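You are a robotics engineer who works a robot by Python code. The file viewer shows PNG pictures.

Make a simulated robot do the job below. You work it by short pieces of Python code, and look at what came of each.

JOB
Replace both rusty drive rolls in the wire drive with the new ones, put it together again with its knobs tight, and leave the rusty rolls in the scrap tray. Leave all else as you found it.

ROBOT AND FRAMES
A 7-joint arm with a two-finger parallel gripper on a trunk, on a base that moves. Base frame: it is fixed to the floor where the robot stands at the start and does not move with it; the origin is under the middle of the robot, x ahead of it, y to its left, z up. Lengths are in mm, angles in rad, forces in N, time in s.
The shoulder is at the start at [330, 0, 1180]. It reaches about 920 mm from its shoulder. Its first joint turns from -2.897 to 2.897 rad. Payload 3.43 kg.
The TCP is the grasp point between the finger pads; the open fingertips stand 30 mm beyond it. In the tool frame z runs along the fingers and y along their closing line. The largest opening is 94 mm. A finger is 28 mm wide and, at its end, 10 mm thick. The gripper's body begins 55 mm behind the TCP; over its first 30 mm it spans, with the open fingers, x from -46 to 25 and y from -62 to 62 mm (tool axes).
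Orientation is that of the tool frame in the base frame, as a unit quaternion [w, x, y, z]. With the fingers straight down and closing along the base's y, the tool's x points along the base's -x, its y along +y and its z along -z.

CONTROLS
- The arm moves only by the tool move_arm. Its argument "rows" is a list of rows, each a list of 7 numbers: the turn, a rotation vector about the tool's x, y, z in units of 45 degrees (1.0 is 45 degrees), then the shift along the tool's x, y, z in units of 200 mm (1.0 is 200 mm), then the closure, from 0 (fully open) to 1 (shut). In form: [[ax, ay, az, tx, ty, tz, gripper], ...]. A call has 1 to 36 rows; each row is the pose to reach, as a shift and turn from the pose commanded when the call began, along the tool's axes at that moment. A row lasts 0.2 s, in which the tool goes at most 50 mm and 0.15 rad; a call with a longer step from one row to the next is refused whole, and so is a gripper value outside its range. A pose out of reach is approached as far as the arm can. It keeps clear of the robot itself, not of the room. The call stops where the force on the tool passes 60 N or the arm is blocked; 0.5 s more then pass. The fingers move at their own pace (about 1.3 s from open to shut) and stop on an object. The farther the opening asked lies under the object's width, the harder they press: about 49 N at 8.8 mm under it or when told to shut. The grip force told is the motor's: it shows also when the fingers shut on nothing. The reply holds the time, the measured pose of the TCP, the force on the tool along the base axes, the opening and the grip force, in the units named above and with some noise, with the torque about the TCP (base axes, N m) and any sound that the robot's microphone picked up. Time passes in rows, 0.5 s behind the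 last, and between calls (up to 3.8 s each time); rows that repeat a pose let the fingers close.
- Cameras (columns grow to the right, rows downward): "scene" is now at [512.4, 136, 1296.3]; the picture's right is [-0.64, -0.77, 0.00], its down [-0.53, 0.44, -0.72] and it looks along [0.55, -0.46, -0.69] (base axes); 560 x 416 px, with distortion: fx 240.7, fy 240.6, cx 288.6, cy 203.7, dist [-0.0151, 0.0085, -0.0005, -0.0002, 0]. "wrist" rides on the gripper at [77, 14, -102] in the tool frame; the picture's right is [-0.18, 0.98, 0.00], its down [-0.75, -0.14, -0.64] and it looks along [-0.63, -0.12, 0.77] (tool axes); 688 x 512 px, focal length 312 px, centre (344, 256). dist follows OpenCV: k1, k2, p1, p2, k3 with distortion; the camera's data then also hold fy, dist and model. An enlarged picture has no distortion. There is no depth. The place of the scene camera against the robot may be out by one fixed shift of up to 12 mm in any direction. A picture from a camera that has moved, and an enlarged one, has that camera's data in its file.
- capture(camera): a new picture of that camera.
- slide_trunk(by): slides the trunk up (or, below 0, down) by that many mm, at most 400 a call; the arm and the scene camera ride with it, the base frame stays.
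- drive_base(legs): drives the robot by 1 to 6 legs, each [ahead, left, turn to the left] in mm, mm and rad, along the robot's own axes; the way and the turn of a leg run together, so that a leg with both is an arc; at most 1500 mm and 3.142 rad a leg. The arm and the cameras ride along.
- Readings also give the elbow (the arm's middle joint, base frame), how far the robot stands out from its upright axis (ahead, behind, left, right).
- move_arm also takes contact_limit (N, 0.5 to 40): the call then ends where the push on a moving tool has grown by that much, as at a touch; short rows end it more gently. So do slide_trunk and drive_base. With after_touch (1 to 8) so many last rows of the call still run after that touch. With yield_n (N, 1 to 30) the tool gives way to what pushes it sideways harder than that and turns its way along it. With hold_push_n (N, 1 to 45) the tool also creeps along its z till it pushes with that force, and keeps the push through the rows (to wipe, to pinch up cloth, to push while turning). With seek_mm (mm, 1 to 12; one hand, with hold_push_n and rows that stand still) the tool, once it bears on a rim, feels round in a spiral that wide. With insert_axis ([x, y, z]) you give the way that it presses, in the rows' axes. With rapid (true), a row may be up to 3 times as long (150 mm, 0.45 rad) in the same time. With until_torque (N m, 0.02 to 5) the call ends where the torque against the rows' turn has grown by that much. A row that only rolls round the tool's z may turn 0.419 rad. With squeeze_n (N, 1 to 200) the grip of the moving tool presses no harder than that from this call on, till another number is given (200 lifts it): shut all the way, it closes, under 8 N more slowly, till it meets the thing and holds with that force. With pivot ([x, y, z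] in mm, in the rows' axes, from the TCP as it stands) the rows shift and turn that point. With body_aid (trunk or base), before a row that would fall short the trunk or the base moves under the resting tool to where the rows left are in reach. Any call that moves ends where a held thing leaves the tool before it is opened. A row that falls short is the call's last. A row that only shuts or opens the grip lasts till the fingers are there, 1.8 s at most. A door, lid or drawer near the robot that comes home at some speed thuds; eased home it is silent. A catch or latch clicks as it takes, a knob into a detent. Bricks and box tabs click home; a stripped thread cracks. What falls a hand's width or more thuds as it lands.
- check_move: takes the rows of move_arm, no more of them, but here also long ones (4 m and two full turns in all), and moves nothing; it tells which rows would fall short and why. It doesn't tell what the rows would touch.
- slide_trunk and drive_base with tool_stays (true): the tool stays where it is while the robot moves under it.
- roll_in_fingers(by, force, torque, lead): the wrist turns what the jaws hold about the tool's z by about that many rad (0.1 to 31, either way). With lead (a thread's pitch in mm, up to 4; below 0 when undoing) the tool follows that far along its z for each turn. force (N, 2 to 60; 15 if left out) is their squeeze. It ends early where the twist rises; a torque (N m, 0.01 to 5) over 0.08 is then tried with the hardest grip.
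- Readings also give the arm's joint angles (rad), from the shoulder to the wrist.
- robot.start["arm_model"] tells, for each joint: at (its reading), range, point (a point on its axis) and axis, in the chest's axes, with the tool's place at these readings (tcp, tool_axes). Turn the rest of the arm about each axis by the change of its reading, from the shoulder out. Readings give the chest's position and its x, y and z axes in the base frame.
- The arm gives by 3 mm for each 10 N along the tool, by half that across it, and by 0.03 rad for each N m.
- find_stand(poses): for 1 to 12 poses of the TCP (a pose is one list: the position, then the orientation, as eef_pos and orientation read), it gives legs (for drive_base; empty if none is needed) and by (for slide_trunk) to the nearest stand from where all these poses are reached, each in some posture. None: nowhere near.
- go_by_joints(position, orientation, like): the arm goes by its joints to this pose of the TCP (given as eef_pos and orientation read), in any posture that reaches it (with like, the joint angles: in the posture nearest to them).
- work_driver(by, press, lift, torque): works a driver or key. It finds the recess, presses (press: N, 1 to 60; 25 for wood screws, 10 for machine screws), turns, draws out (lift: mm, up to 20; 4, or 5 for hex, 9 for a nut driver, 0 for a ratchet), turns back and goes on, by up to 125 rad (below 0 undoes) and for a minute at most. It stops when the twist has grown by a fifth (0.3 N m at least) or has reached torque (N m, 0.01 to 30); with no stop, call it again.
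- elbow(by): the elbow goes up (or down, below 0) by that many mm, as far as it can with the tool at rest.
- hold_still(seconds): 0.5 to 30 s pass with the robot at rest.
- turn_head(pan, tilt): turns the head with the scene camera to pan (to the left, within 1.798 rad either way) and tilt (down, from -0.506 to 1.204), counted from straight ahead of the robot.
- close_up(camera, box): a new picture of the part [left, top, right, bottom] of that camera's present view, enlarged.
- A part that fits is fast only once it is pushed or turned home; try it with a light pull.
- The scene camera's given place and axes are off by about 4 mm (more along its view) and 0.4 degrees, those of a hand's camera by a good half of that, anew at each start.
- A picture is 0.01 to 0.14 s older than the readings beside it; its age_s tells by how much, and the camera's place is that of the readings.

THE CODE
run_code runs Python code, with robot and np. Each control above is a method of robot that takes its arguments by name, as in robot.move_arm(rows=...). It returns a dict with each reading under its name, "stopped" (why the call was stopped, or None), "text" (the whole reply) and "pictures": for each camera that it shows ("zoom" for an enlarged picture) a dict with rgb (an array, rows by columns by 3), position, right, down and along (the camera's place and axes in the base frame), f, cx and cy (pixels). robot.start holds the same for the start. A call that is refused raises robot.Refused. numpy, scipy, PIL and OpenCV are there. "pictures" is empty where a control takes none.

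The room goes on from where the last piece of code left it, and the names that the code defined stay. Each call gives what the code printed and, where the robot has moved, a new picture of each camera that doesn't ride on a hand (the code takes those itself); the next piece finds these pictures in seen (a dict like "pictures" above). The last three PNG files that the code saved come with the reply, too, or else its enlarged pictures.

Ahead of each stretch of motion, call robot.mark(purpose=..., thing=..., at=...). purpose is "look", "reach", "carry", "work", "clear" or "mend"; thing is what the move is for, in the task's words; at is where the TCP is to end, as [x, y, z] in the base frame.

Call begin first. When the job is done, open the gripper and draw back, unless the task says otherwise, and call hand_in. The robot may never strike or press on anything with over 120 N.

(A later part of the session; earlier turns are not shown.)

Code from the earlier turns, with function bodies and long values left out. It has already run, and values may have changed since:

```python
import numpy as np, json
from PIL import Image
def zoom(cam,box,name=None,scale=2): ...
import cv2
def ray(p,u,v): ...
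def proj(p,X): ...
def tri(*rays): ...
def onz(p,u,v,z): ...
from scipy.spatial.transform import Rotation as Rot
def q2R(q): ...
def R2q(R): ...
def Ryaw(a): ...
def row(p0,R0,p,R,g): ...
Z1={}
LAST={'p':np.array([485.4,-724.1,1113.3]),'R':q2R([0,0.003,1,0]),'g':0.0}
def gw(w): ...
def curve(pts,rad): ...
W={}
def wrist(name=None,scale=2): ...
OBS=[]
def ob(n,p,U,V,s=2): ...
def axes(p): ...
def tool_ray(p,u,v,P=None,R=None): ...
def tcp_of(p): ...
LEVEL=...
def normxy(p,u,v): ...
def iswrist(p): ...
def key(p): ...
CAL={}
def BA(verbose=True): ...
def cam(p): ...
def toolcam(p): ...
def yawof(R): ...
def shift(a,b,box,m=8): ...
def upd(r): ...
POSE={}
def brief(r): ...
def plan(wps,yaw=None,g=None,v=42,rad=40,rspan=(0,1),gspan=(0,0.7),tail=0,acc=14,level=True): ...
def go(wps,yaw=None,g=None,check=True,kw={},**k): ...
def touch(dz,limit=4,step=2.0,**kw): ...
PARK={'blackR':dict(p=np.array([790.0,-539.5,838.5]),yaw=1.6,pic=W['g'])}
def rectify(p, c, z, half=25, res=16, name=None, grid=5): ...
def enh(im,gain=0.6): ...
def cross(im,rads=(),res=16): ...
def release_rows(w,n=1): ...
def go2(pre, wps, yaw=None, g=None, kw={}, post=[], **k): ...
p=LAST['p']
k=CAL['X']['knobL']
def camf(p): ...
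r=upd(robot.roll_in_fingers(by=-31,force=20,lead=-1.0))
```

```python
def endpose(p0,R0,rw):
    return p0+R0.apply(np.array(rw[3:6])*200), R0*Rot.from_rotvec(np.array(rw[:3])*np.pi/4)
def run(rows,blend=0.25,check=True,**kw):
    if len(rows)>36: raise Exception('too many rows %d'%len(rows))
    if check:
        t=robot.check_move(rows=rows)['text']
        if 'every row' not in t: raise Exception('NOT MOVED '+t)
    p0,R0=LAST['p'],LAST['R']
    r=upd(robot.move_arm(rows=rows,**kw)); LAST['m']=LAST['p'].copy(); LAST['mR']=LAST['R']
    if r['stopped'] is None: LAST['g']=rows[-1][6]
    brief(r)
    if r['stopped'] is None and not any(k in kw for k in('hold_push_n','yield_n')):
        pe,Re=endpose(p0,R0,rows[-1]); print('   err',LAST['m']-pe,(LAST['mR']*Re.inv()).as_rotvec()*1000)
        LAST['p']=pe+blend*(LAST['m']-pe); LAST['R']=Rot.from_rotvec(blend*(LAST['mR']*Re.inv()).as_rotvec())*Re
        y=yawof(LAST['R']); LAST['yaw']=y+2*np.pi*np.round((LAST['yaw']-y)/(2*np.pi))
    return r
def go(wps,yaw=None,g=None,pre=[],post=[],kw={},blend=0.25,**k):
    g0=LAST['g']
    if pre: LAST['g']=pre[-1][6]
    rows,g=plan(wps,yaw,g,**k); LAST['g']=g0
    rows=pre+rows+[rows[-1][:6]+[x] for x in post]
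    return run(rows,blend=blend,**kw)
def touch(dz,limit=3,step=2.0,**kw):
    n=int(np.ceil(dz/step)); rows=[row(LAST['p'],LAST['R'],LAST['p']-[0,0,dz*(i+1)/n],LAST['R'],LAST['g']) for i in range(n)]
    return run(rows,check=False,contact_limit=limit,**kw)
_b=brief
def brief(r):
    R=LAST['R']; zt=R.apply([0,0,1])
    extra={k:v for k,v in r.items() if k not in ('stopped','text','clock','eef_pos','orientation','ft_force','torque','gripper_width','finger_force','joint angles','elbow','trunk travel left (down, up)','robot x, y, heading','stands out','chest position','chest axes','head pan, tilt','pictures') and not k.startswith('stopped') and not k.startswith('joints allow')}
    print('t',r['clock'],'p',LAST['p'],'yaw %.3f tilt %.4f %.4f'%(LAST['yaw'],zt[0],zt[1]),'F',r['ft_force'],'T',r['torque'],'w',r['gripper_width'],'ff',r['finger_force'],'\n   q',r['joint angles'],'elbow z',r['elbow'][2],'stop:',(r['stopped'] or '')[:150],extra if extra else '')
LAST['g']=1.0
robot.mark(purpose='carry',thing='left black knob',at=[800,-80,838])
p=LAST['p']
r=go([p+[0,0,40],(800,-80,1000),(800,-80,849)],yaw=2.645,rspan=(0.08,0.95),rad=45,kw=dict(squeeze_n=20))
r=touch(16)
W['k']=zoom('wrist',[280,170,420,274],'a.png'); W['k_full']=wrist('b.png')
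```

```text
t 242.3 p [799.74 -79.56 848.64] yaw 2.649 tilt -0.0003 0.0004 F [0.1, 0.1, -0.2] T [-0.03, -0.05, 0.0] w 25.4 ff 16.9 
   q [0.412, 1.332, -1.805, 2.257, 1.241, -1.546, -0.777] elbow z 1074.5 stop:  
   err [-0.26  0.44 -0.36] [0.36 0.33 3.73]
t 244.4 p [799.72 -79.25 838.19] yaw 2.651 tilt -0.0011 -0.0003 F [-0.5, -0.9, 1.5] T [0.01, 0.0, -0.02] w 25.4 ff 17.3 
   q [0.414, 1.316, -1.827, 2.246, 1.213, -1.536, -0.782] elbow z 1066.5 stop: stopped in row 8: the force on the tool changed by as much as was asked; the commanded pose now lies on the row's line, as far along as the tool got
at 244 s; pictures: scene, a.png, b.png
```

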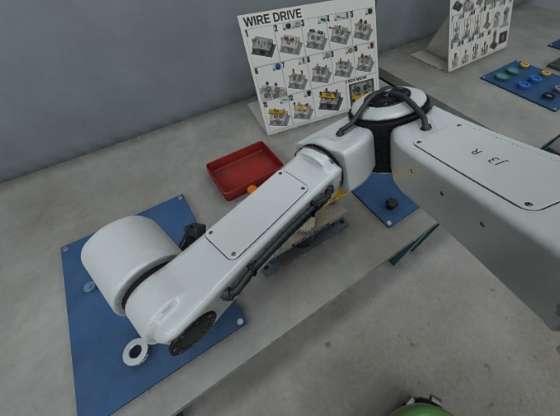

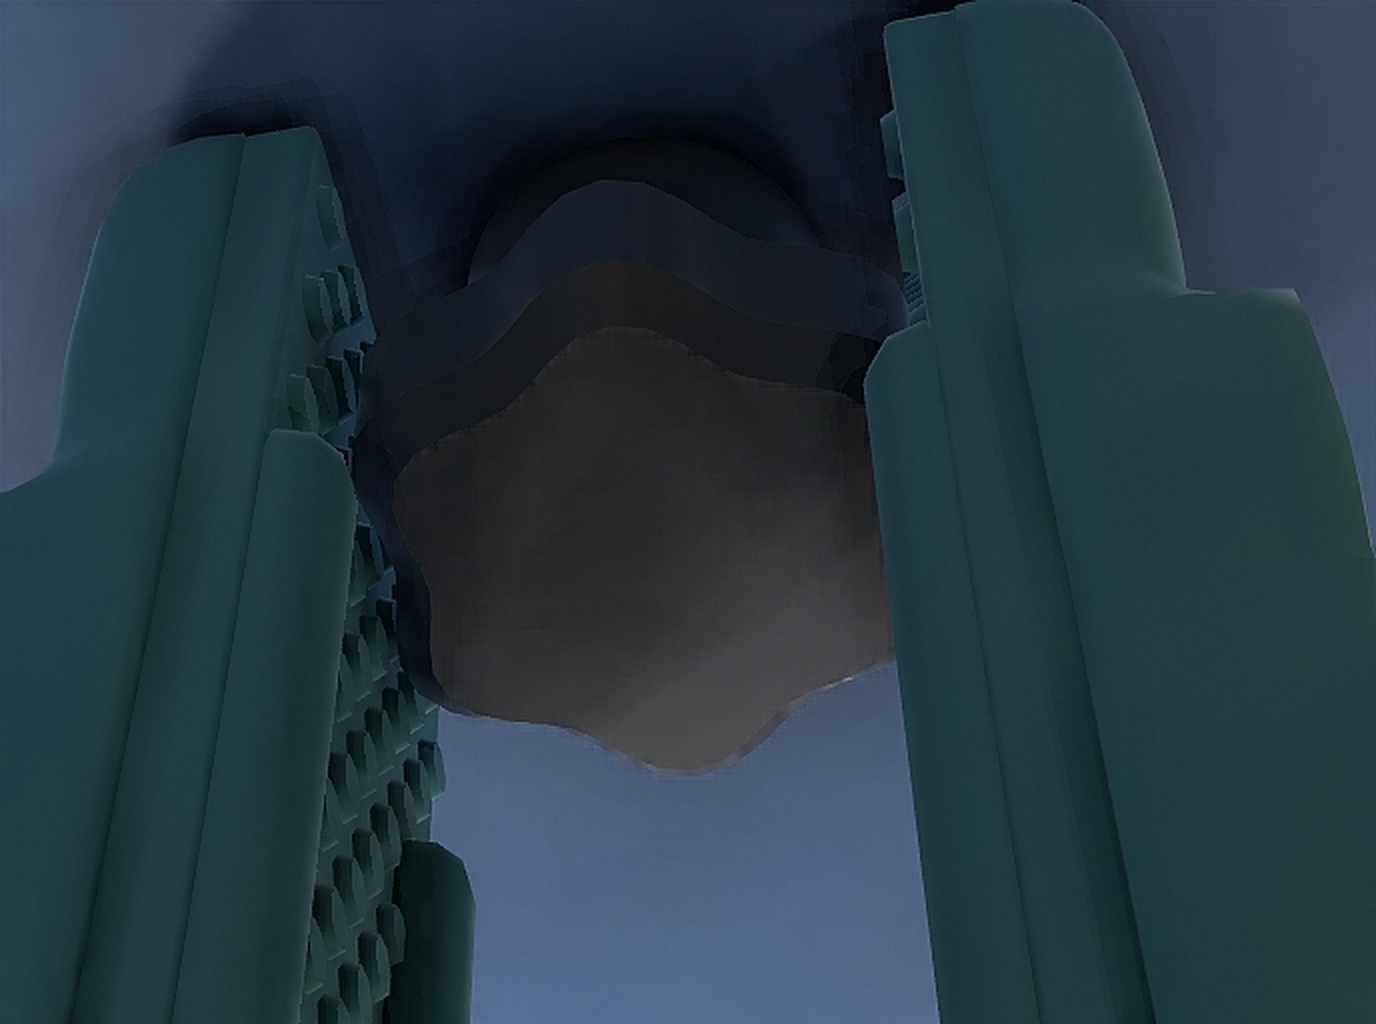

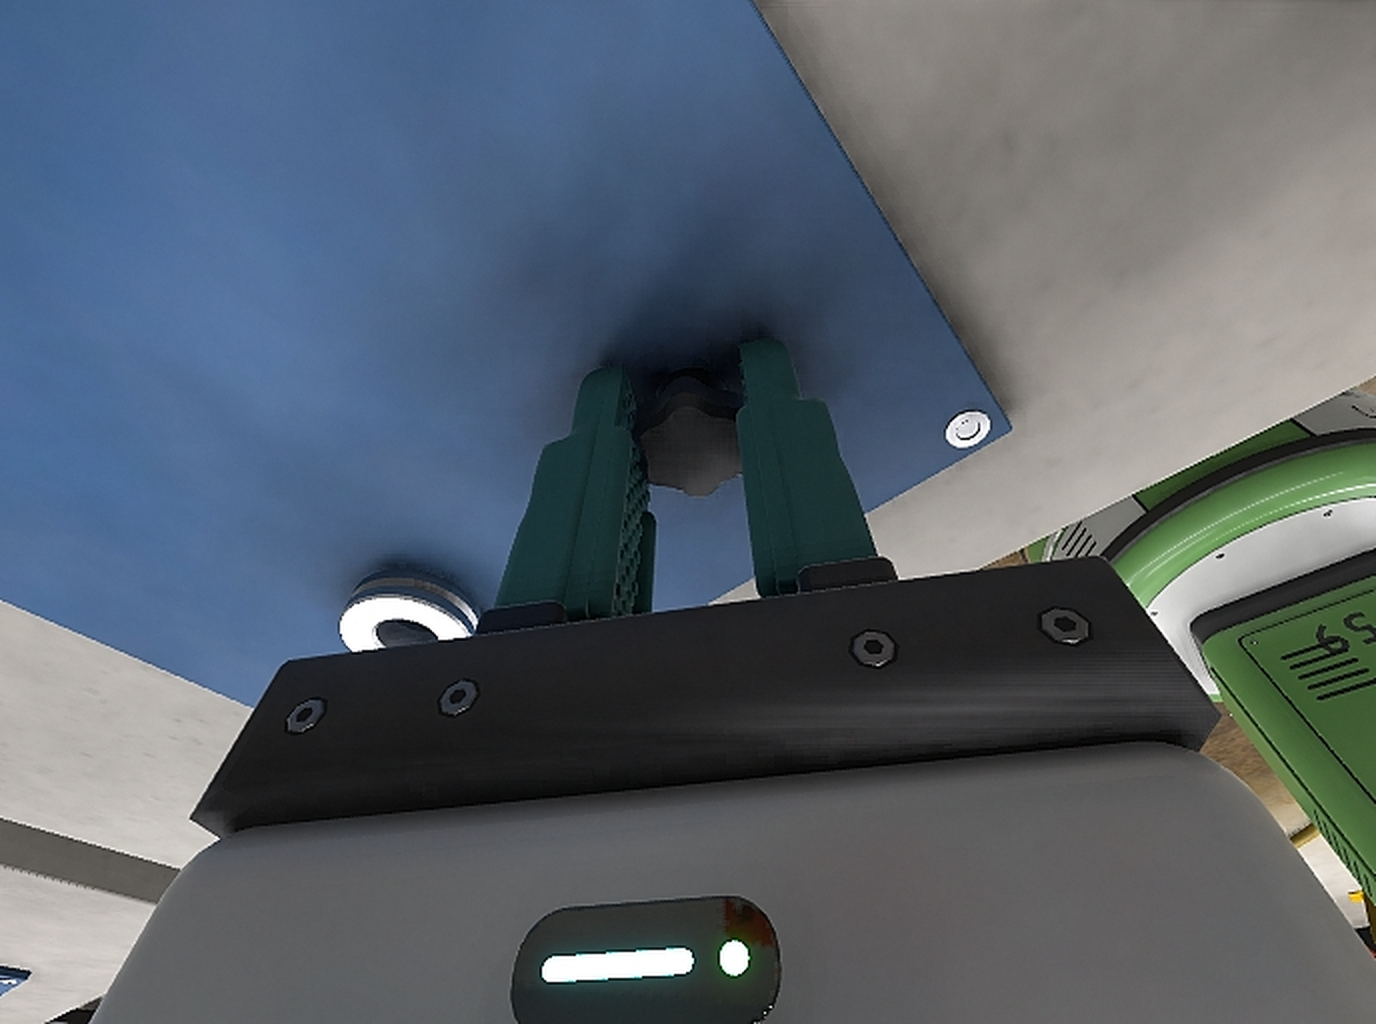

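```python
PARK['blackL']=dict(p=LAST['p'].copy(),yaw=LAST['yaw'],pic=W['k'])
G=np.mean([CAL['X'][n] for n in('guard FL','guard FR','guard BL','guard BR')],0); print(G,LAST['r']['elbow'])
YD=0.0265
robot.mark(purpose='reach',thing='yellow guard',at=[G[0],G[1],960])
p=LAST['p']
r=go([p+[0,0,170],(G[0],G[1],1015),(G[0],G[1],985)],yaw=YD+np.pi/2,g=gw(32),gspan=(0.3,0.8),pre=release_rows(40),rspan=(0.1,0.9),rad=60)
W['l']=wrist('a.png')
W['l_h']=zoom('wrist',[230,40,460,211],'b.png')
```

```text
[ 840.64 -316.29  927.57] [801.3, -422.4, 1066.5]
t 248.3 p [ 838.05 -317.5   985.11] yaw 1.599 tilt 0.0018 0.0048 F [0.6, 0.2, 0.5] T [-0.03, 0.0, -0.04] w 31.9 ff 0.0 
   q [1.061, 1.538, -1.466, 2.431, 1.625, -1.66, -0.232] elbow z 1156.1 stop:  
   err [-2.59 -1.2   0.11] [ 4.82 -1.79  1.98]
at 248 s; pictures: scene, a.png, b.png
```

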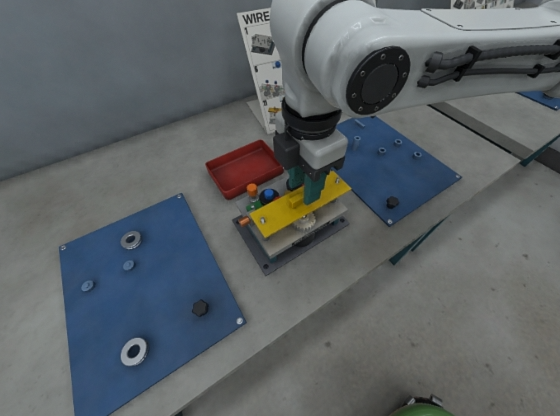

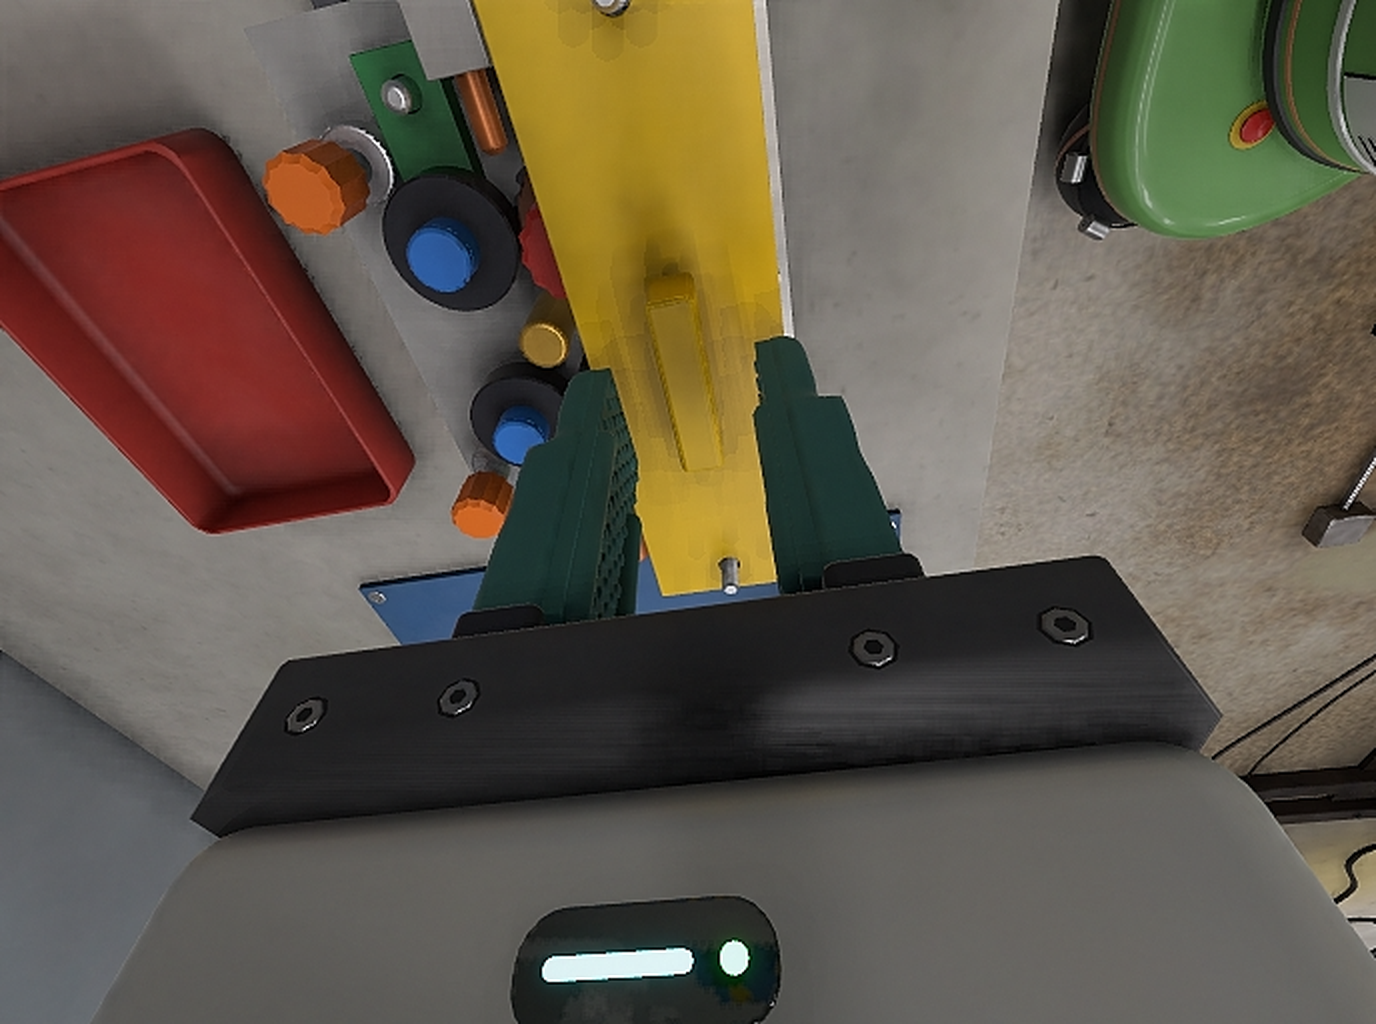

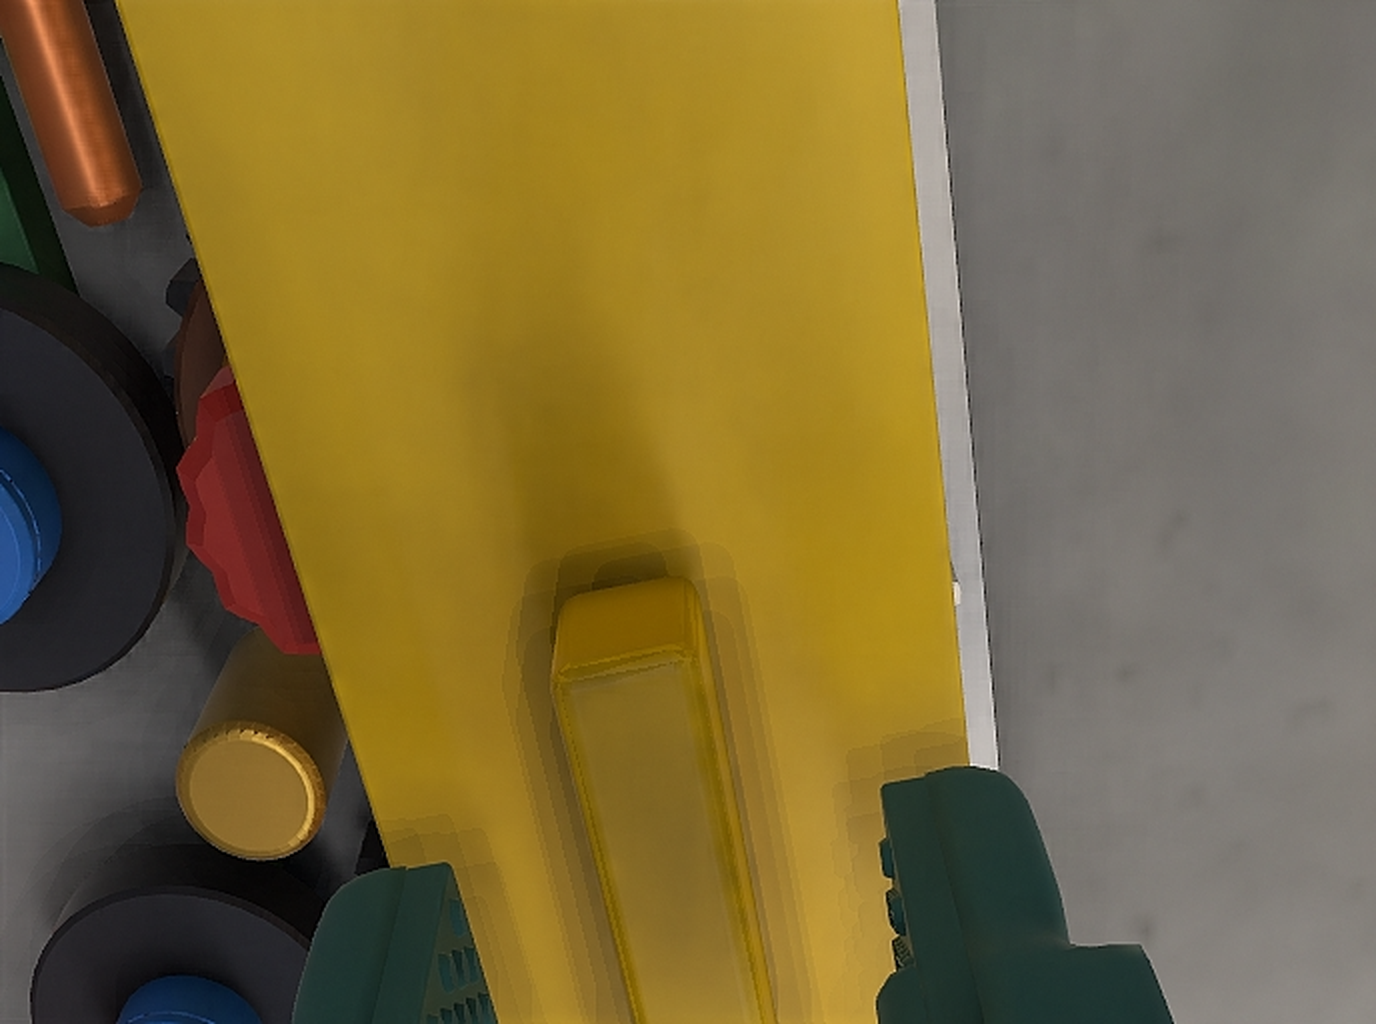

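```python
W['l_h2']=zoom('wrist',[260,120,440,254]); W['l_sl']=zoom('wrist',[310,240,425,326]); W['l_sr']=zoom('wrist',[250,0,365,86])
a=cross(enh(rectify(camf(W['l_h2']),G,943.5,32,res=12),0.9),res=12)
SL=np.array([838.6,-235.8]);SR=np.array([842.9,-396.2])
b=cross(enh(rectify(camf(W['l_sl']),SL,938.5,12)),[3]); c=cross(enh(rectify(camf(W['l_sr']),SR,938.5,12)),[3])
Image.fromarray(np.hstack([a,np.vstack([b,c])])).save('a.png')
print(LAST['m'],LAST['p'])
```

```text
[ 838.05 -317.5   985.11] [ 839.99 -316.6   985.03]
at 248 s; pictures: a.png
```

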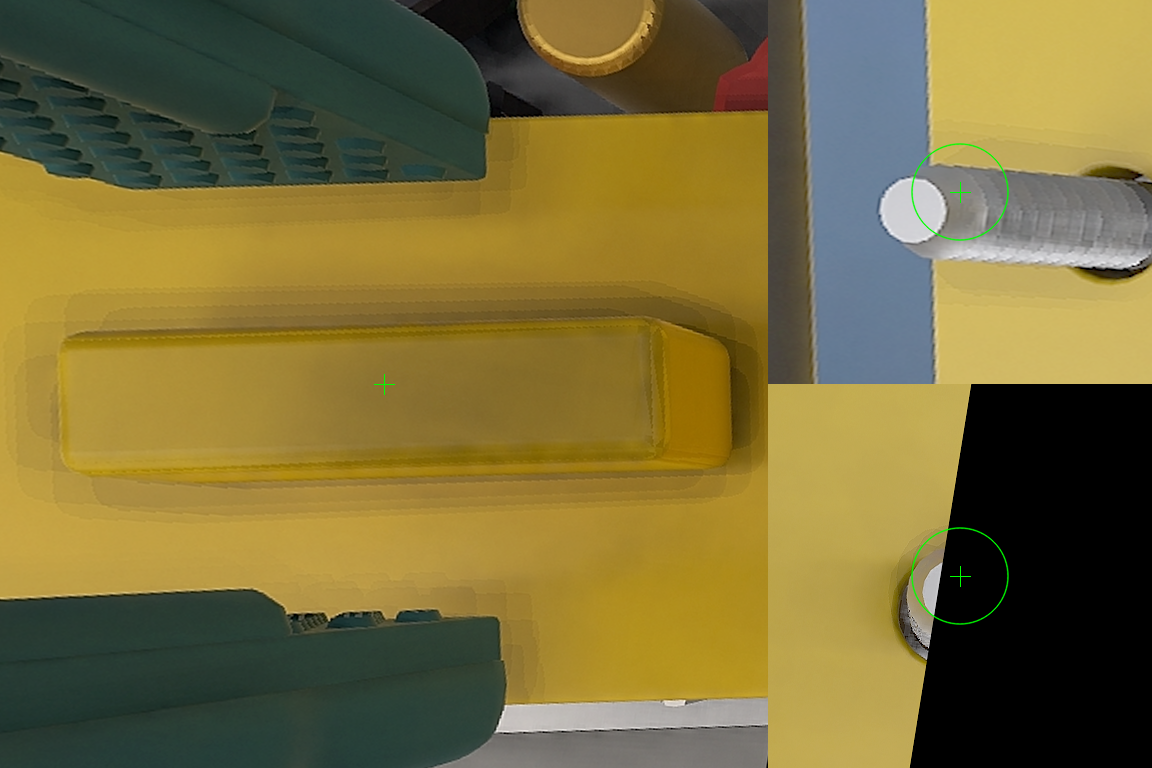

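```python
r=go([(840.5,-315.4,975),(840.5,-315.4,960.5)],yaw=YD+np.pi/2,g=gw(24),v=12,rad=5)
W['m_h']=zoom('wrist',[260,130,440,264]); W['m']=wrist()
def rect_tool(p,c,z,half=25,res=16):
    # plane z (tool frame) around c; picture right = tool y, picture up = tool x
    t=toolcam(p); n=int(2*half*res); s=(np.arange(n)+0.5)/res-half
    X=np.stack([c[0]-s[:,None]+0*s[None],c[1]+s[None]+0*s[:,None],np.full((n,n),z)],-1)
    cc=(X-t['position'])@np.linalg.inv(axes(t)).T
    u=p['cx']+p['f']*cc[...,0]/cc[...,2]-0.5; v=p['cy']+p['f']*cc[...,1]/cc[...,2]-0.5
    return cv2.remap(p['rgb'],u.astype(np.float32),v.astype(np.float32),cv2.INTER_CUBIC)
Image.fromarray(cross(rect_tool(W['m_h'],(0,0),LAST['m'][2]-944,32,12),res=12)).save('a.png')
```

```text
t 249.4 p [ 840.12 -316.32  959.61] yaw 1.591 tilt 0.0014 0.0055 F [-0.1, 0.4, 0.7] T [0.0, -0.02, -0.03] w 24.0 ff 0.0 
   q [1.061, 1.496, -1.536, 2.429, 1.546, -1.646, -0.229] elbow z 1137.0 stop:  
   err [-0.38 -0.92 -0.89] [ 5.55 -1.38 -6.32]
at 249 s; pictures: scene, a.png
```

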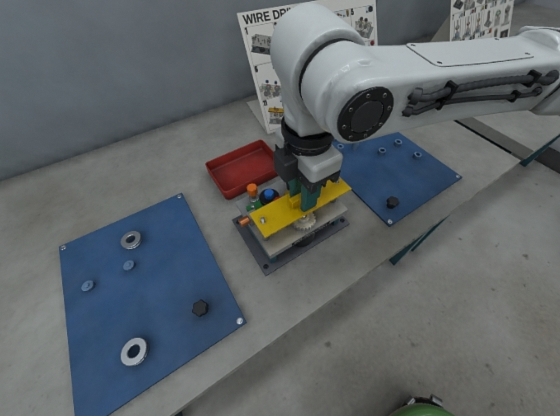

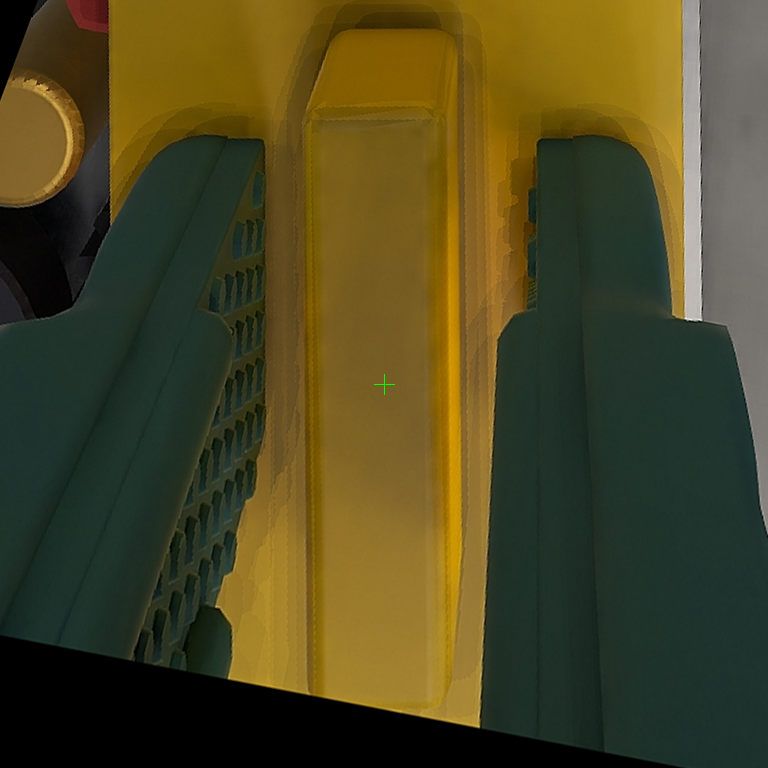

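```python
r=run([[0,0,0,0,-0.5/200,0,1.0],[0,0,0,0,-0.5/200,0,1.0],[0,0,0,0,-0.5/200,0,1.0],[0,0,0,0,-0.5/200,0,1.0]],squeeze_n=35)
GUARD=dict(p=LAST['m'].copy(),cp=LAST['p'].copy(),yaw=LAST['yaw'],R=LAST['R'],pic=zoom('wrist',[260,130,440,264]),full=wrist(),sl=zoom('wrist',[310,240,425,326]))
robot.mark(purpose='carry',thing='yellow guard',at=[860,-610,840])
p=LAST['p']
rows=[row(p,LAST['R'],p+[0,0,d],LAST['R'],1) for d in (2,5,9,14,20,28)]
r=run(rows,contact_limit=12)
W['n']=wrist('a.png')
Z1['g']=zoom('scene',[235,160,355,249],'b.png')
```

```text
t 251.5 p [ 840.11 -316.02  960.11] yaw 1.592 tilt 0.0010 0.0049 F [1.4, -0.7, 0.9] T [-0.07, -0.02, 0.03] w 11.1 ff 32.1 
   q [1.059, 1.497, -1.534, 2.429, 1.548, -1.646, -0.229] elbow z 1139.3 stop:  {'mean force': [-0.35, 0.0, 1.03]}
   err [-0.8  -0.4  -0.17] [ 3.53 -0.65 -4.15]
t 253.2 p [ 840.56 -316.37  987.77] yaw 1.591 tilt 0.0015 0.0054 F [1.1, -0.2, -0.1] T [0.0, -0.01, 0.02] w 11.1 ff 31.9 
   q [1.052, 1.534, -1.454, 2.424, 1.634, -1.67, -0.222] elbow z 1157.2 stop:  
   err [-0.14 -0.66 -0.46] [ 3.12 -0.94 -3.49]
at 253 s; pictures: scene, a.png, b.png
```

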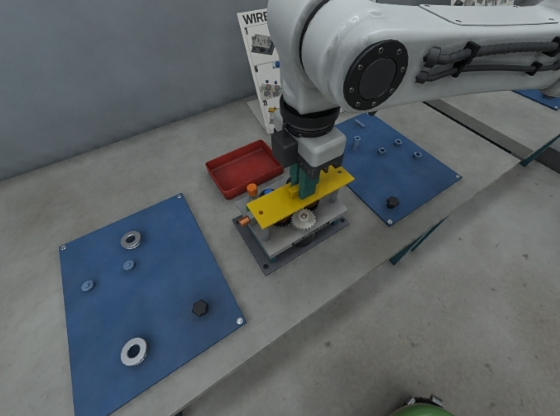

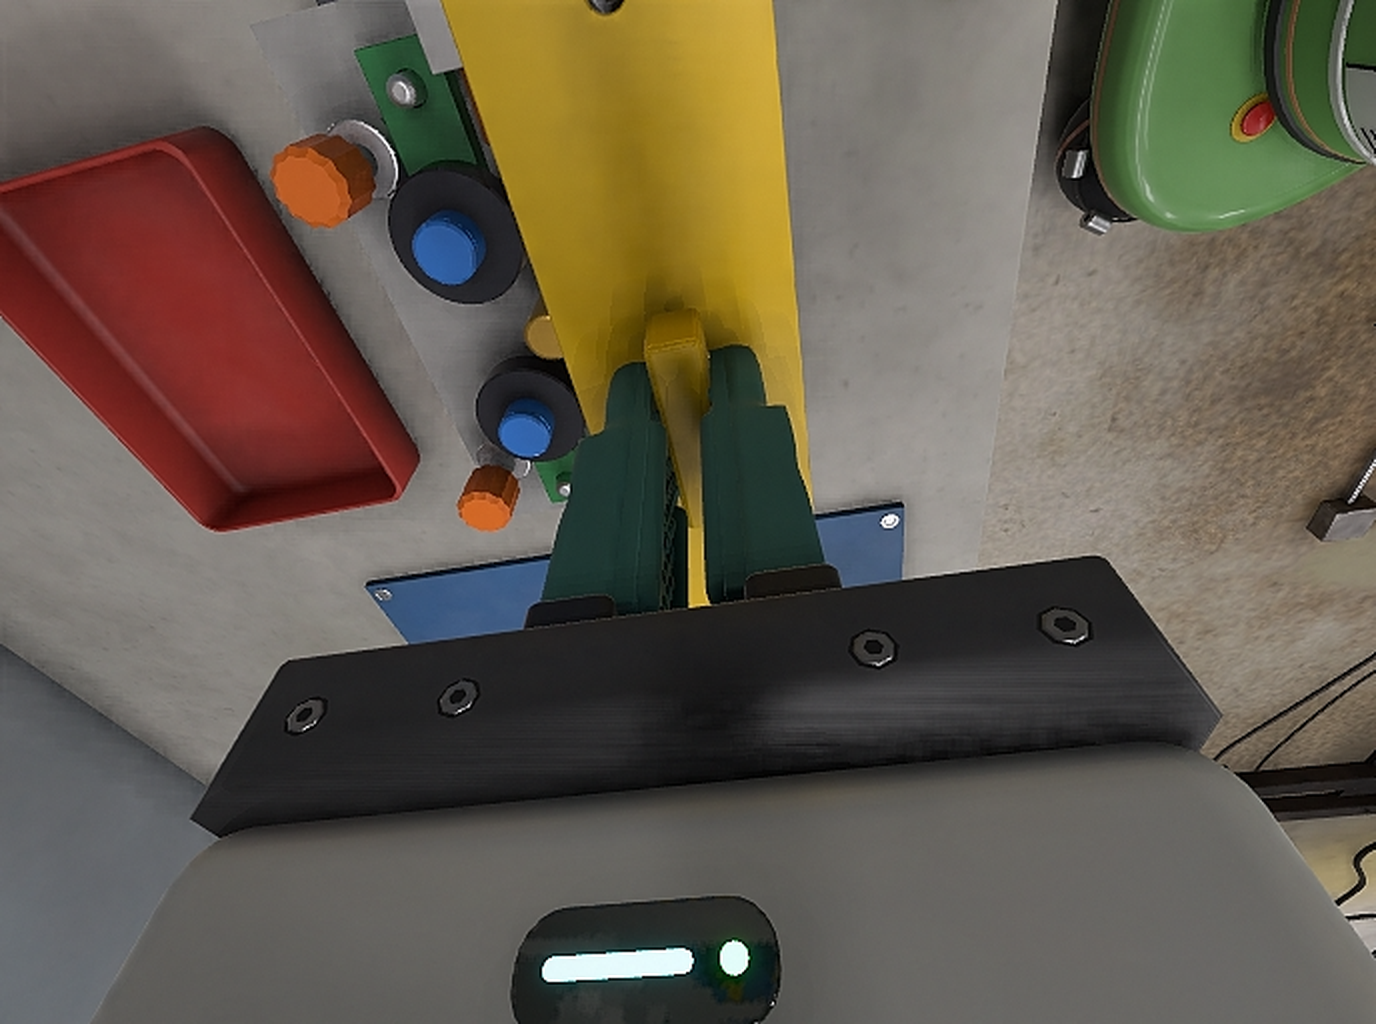

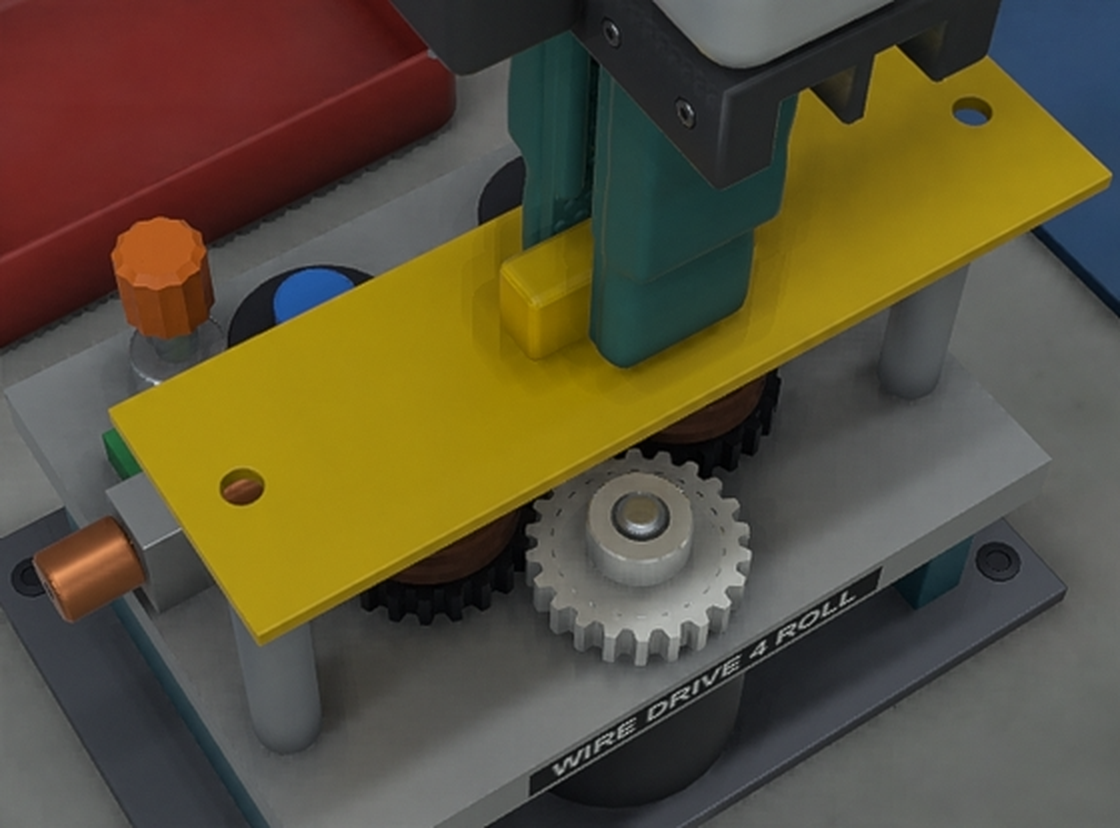

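```python
p=LAST['p']
r=go([p+[3,-30,12],(865,-606,1000),(865,-606,851)],rad=55)
r=touch(16,limit=3)
PARK['guard']=dict(p=LAST['m'].copy(),yaw=LAST['yaw'],pic=zoom('wrist',[260,130,440,264]))
Z1['open']=zoom('scene',[245,165,345,239],'a.png')
W['o']=wrist('b.png')
```

```text
t 256.3 p [ 865.48 -606.49  850.07] yaw 1.591 tilt 0.0013 -0.0043 F [0.0, -0.8, -0.5] T [-0.03, 0.0, -0.01] w 11.1 ff 32.3 
   q [1.484, 1.321, -1.688, 1.946, 1.29, -1.557, -1.117] elbow z 1073.3 stop:  
   err [ 0.48 -0.49 -0.93] [-4.28 -1.35 -2.62]
t 258.2 p [ 862.88 -605.03  841.61] yaw 1.590 tilt 0.0018 -0.0021 F [1.2, -0.3, -0.2] T [0.06, 0.04, 0.0] w 11.1 ff 32.0 
   q [1.487, 1.306, -1.702, 1.943, 1.274, -1.548, -1.119] elbow z 1068.0 stop: stopped in row 7: the force on the tool changed by as much as was asked; the commanded pose now lies on the row's line, as far along as the tool got
at 258 s; pictures: scene, a.png, b.png
```

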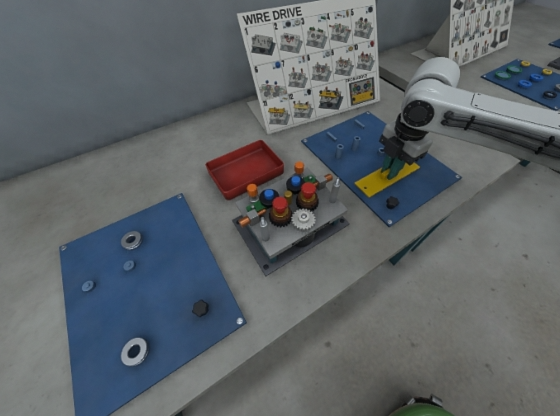

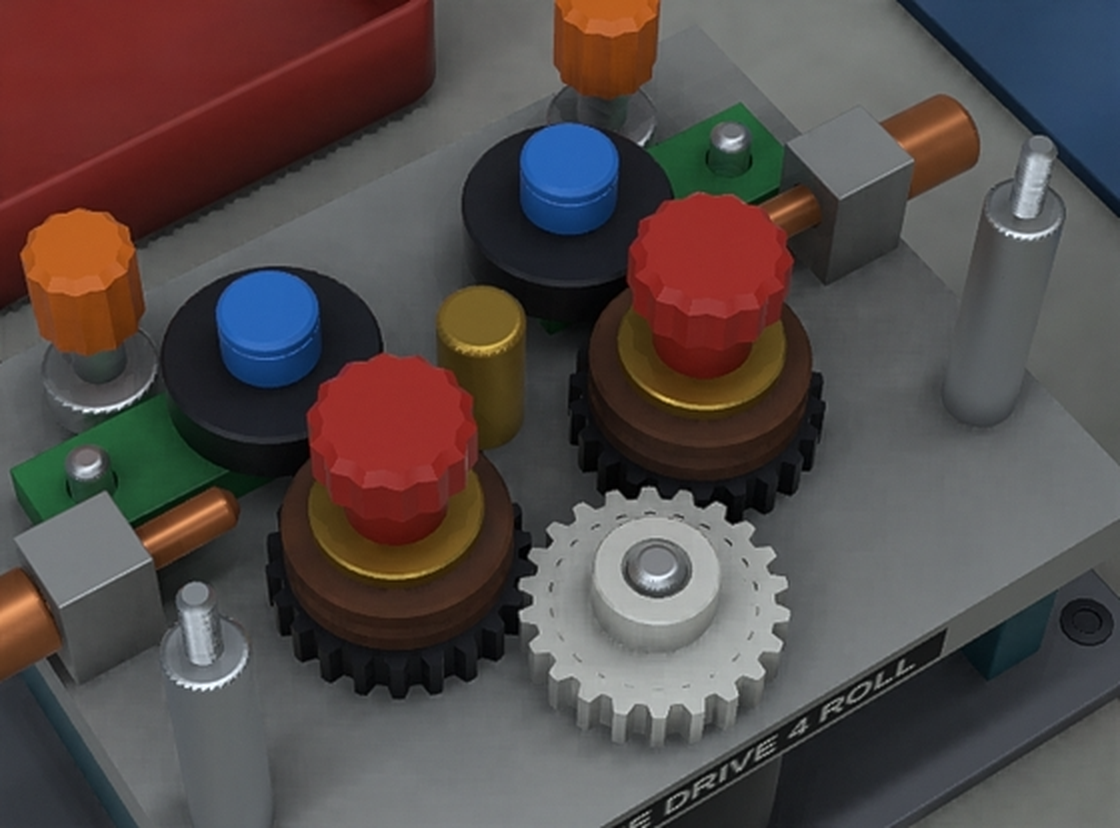

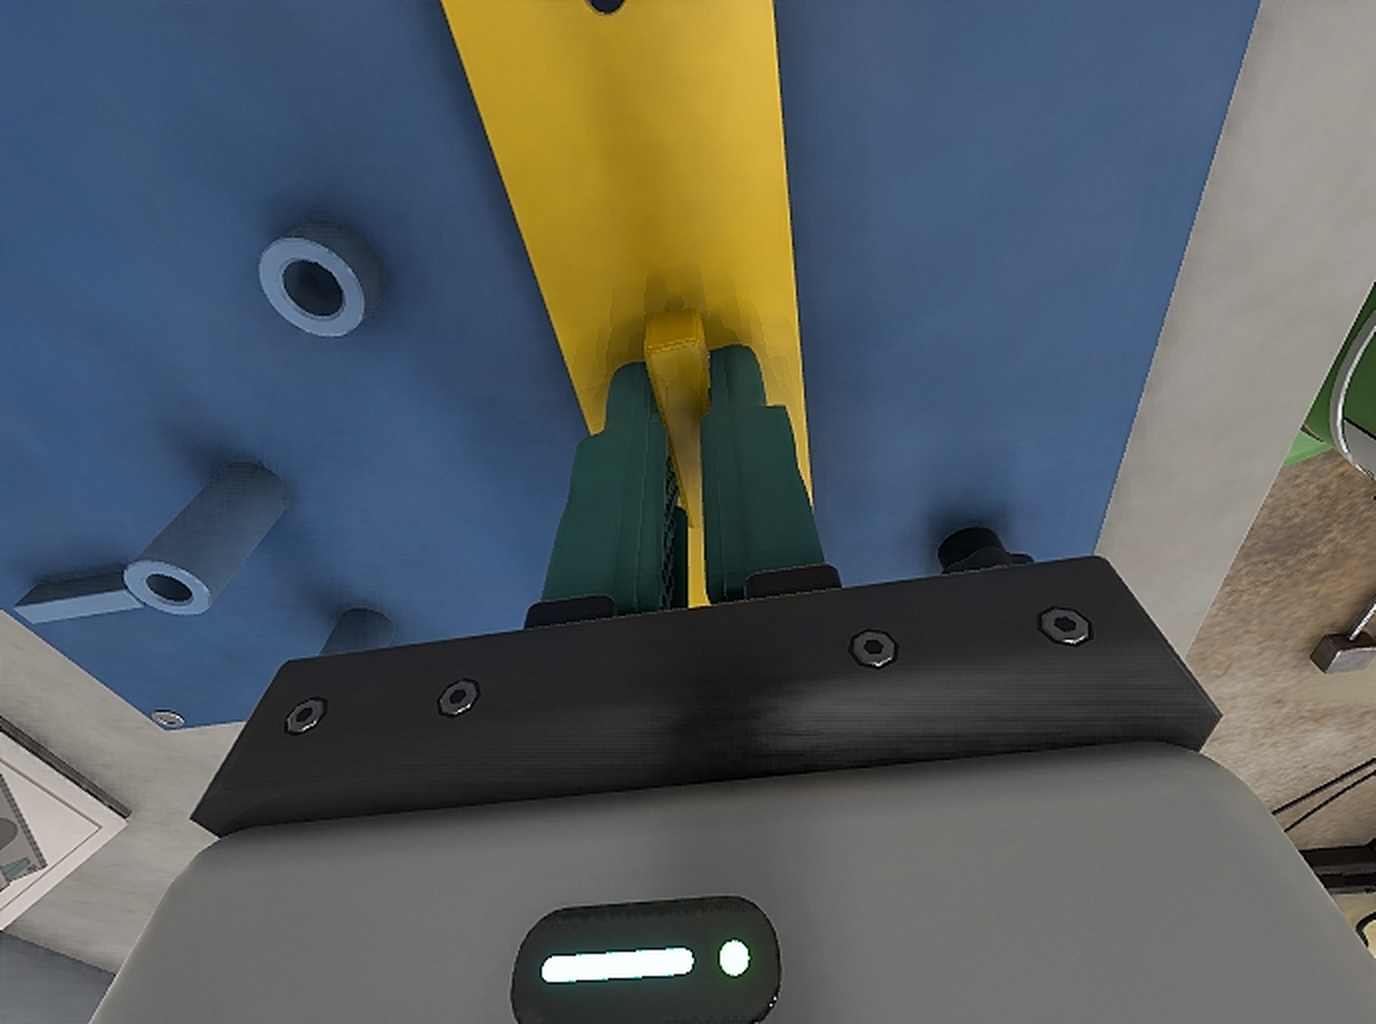

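```python
zz=Z1['open']
for n,U,V in [('blueL',267,309),('blueR',569,160),('pinR',731,134),('pinL',87,462),('brass',481,315),('bolt FR',1085,621),('orL',79,246),('studL',195,594),('studR',1038,147)]: ob(n,zz,U,V)
# studs and others in the wrist views
def obX(n,p,X):
    u,v=proj(camf(p),X); OBS.append((n,p,u,v))
obX('studL',W['l_sl'],(838.6-18.5/16,-235.8+47/16,938.5))
ob('brass',W['l_h'],251,793); ob('blueR',W['l'],438,258); ob('pinR',W['l'],396,96); ob('orR',W['l'],302,193);ob('blueL',W['l'],520,441); ob('riv1 BR',W['l'],378,597)
Image.fromarray(W['h_guard']['rgb']).resize((1376,1024),Image.LANCZOS).save('a.png')
Image.fromarray(W['h_mat']['rgb']).resize((1376,1024),Image.LANCZOS).save('b.png')
for z in (912,916,920):
    a,b=onz(cam(zz),391/2,417/2,z),onz(cam(zz),710/2,252/2,z); print(a,b,np.linalg.norm(a-b))
```

```text
[ 868.58 -285.86  912.  ] [ 870.18 -350.97  912.  ] 65.12183004576593
[ 866.03 -284.51  916.  ] [ 867.61 -348.9   916.  ] 64.4030965644227
[ 863.48 -283.16  920.  ] [ 865.04 -346.83  920.  ] 63.68436308307945
at 258 s; pictures: a.png, b.png
```

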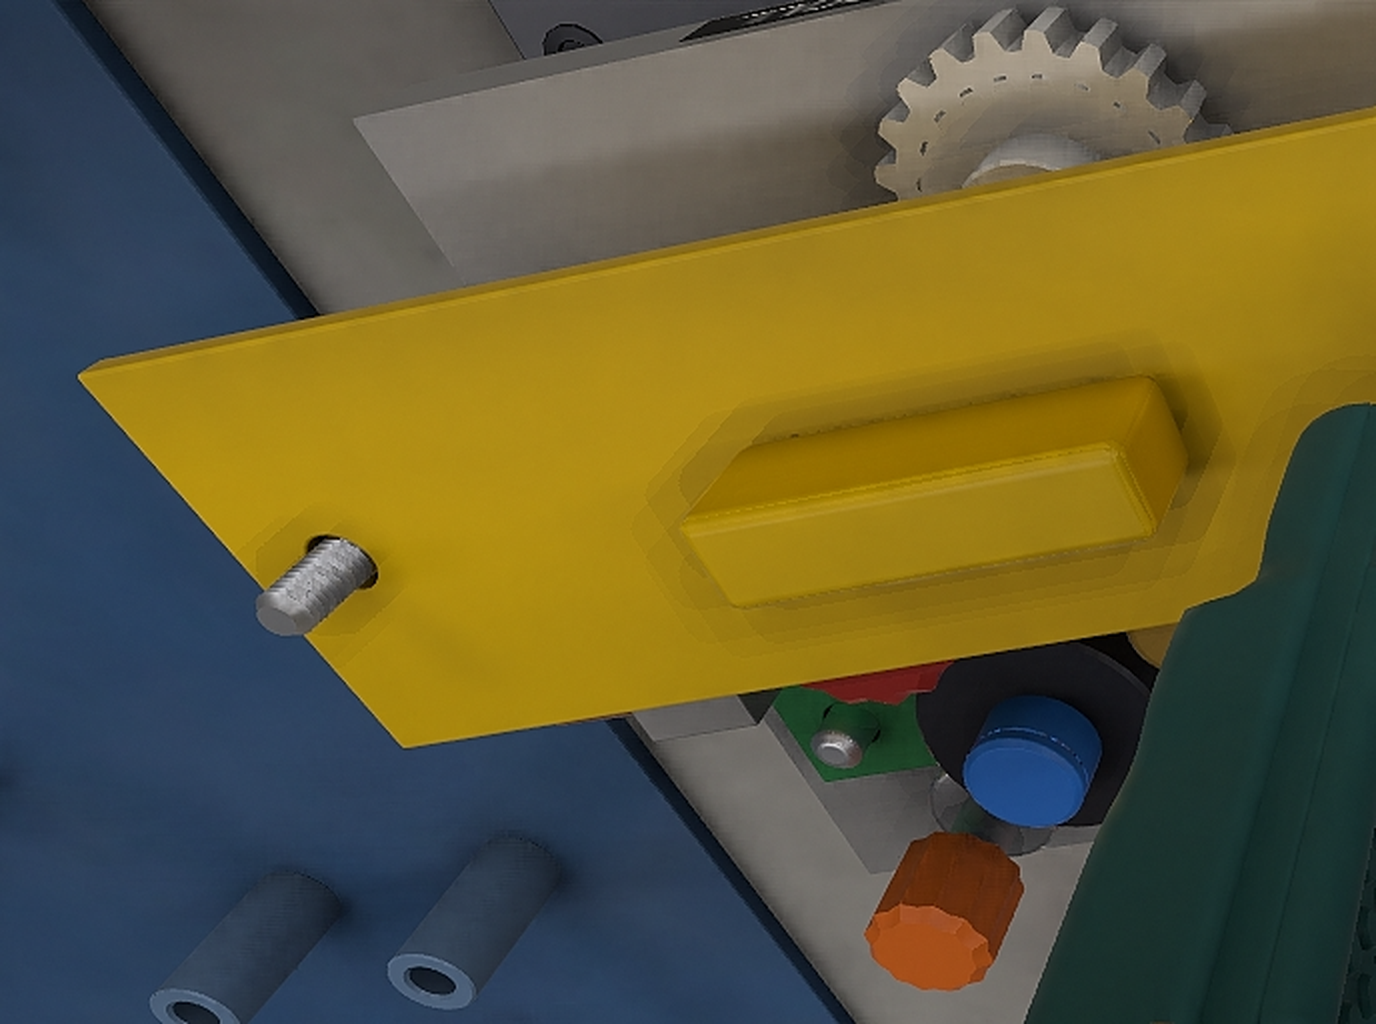

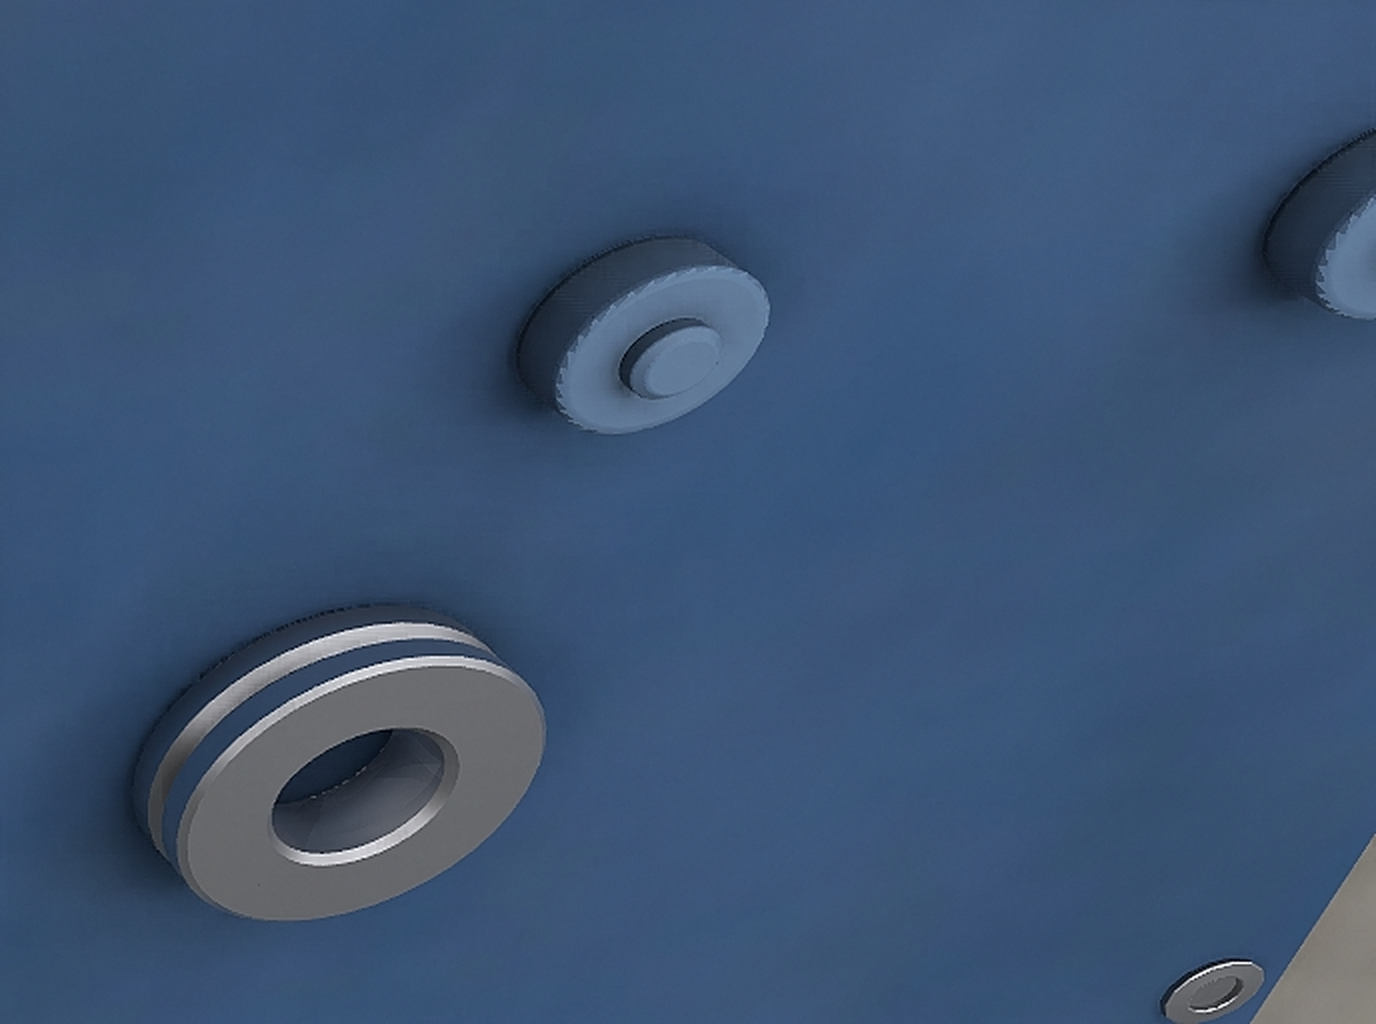

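```python
ob('studR',W['h_guard'],276,617); ob('guard FR',W['h_guard'],77,378); ob('guard BR',W['h_guard'],403,748); ob('pinR',W['h_guard'],832,750); ob('blueR',W['h_guard'],1025,789); ob('orR',W['h_guard'],927,954); ob('plate FR',W['h_guard'],353,121); ob('t1',W['h_guard'],431,981)
ob('peg2',W['h_mat'],680,363); ob('roll2',W['h_mat'],366,798); ob('guard FL',W['h'],718,238); ob('plate FL',W['h'],706,156); ob('orL',W['h'],672,541); ob('pinL',W['h'],696,454)
obX('knobL',W['h_knob'],CAL['X']['knobL']+[0.35,0.05,0])
ob('s1',W['o'],313,287); ob('t2',W['o'],167,587)
LEVEL+=[['studL','studR']]
robot.mark(purpose='reach',thing='right red knob',at=[866.3,-348,935])
p=LAST['p']
r=go([p+[0,0,160],(866.3,-348,1000),(866.3,-348,962)],yaw=YD,g=gw(38),gspan=(0.2,0.7),pre=release_rows(28),rspan=(0.08,0.9),rad=50)
W['p']=wrist('a.png')
W['p_k']=zoom('wrist',[270,120,430,239],'b.png')
```

```text
t 262.7 p [ 867.28 -347.14  961.75] yaw 0.033 tilt 0.0000 -0.0006 F [0.3, 0.0, 0.6] T [0.0, 0.01, 0.05] w 37.1 ff 0.0 
   q [1.091, 1.506, -1.525, 2.332, 1.555, -1.648, 1.201] elbow z 1146.2 stop:  
   err [ 0.98  0.86 -0.25] [-0.56 -0.02  6.04]
at 263 s; pictures: scene, a.png, b.png
```

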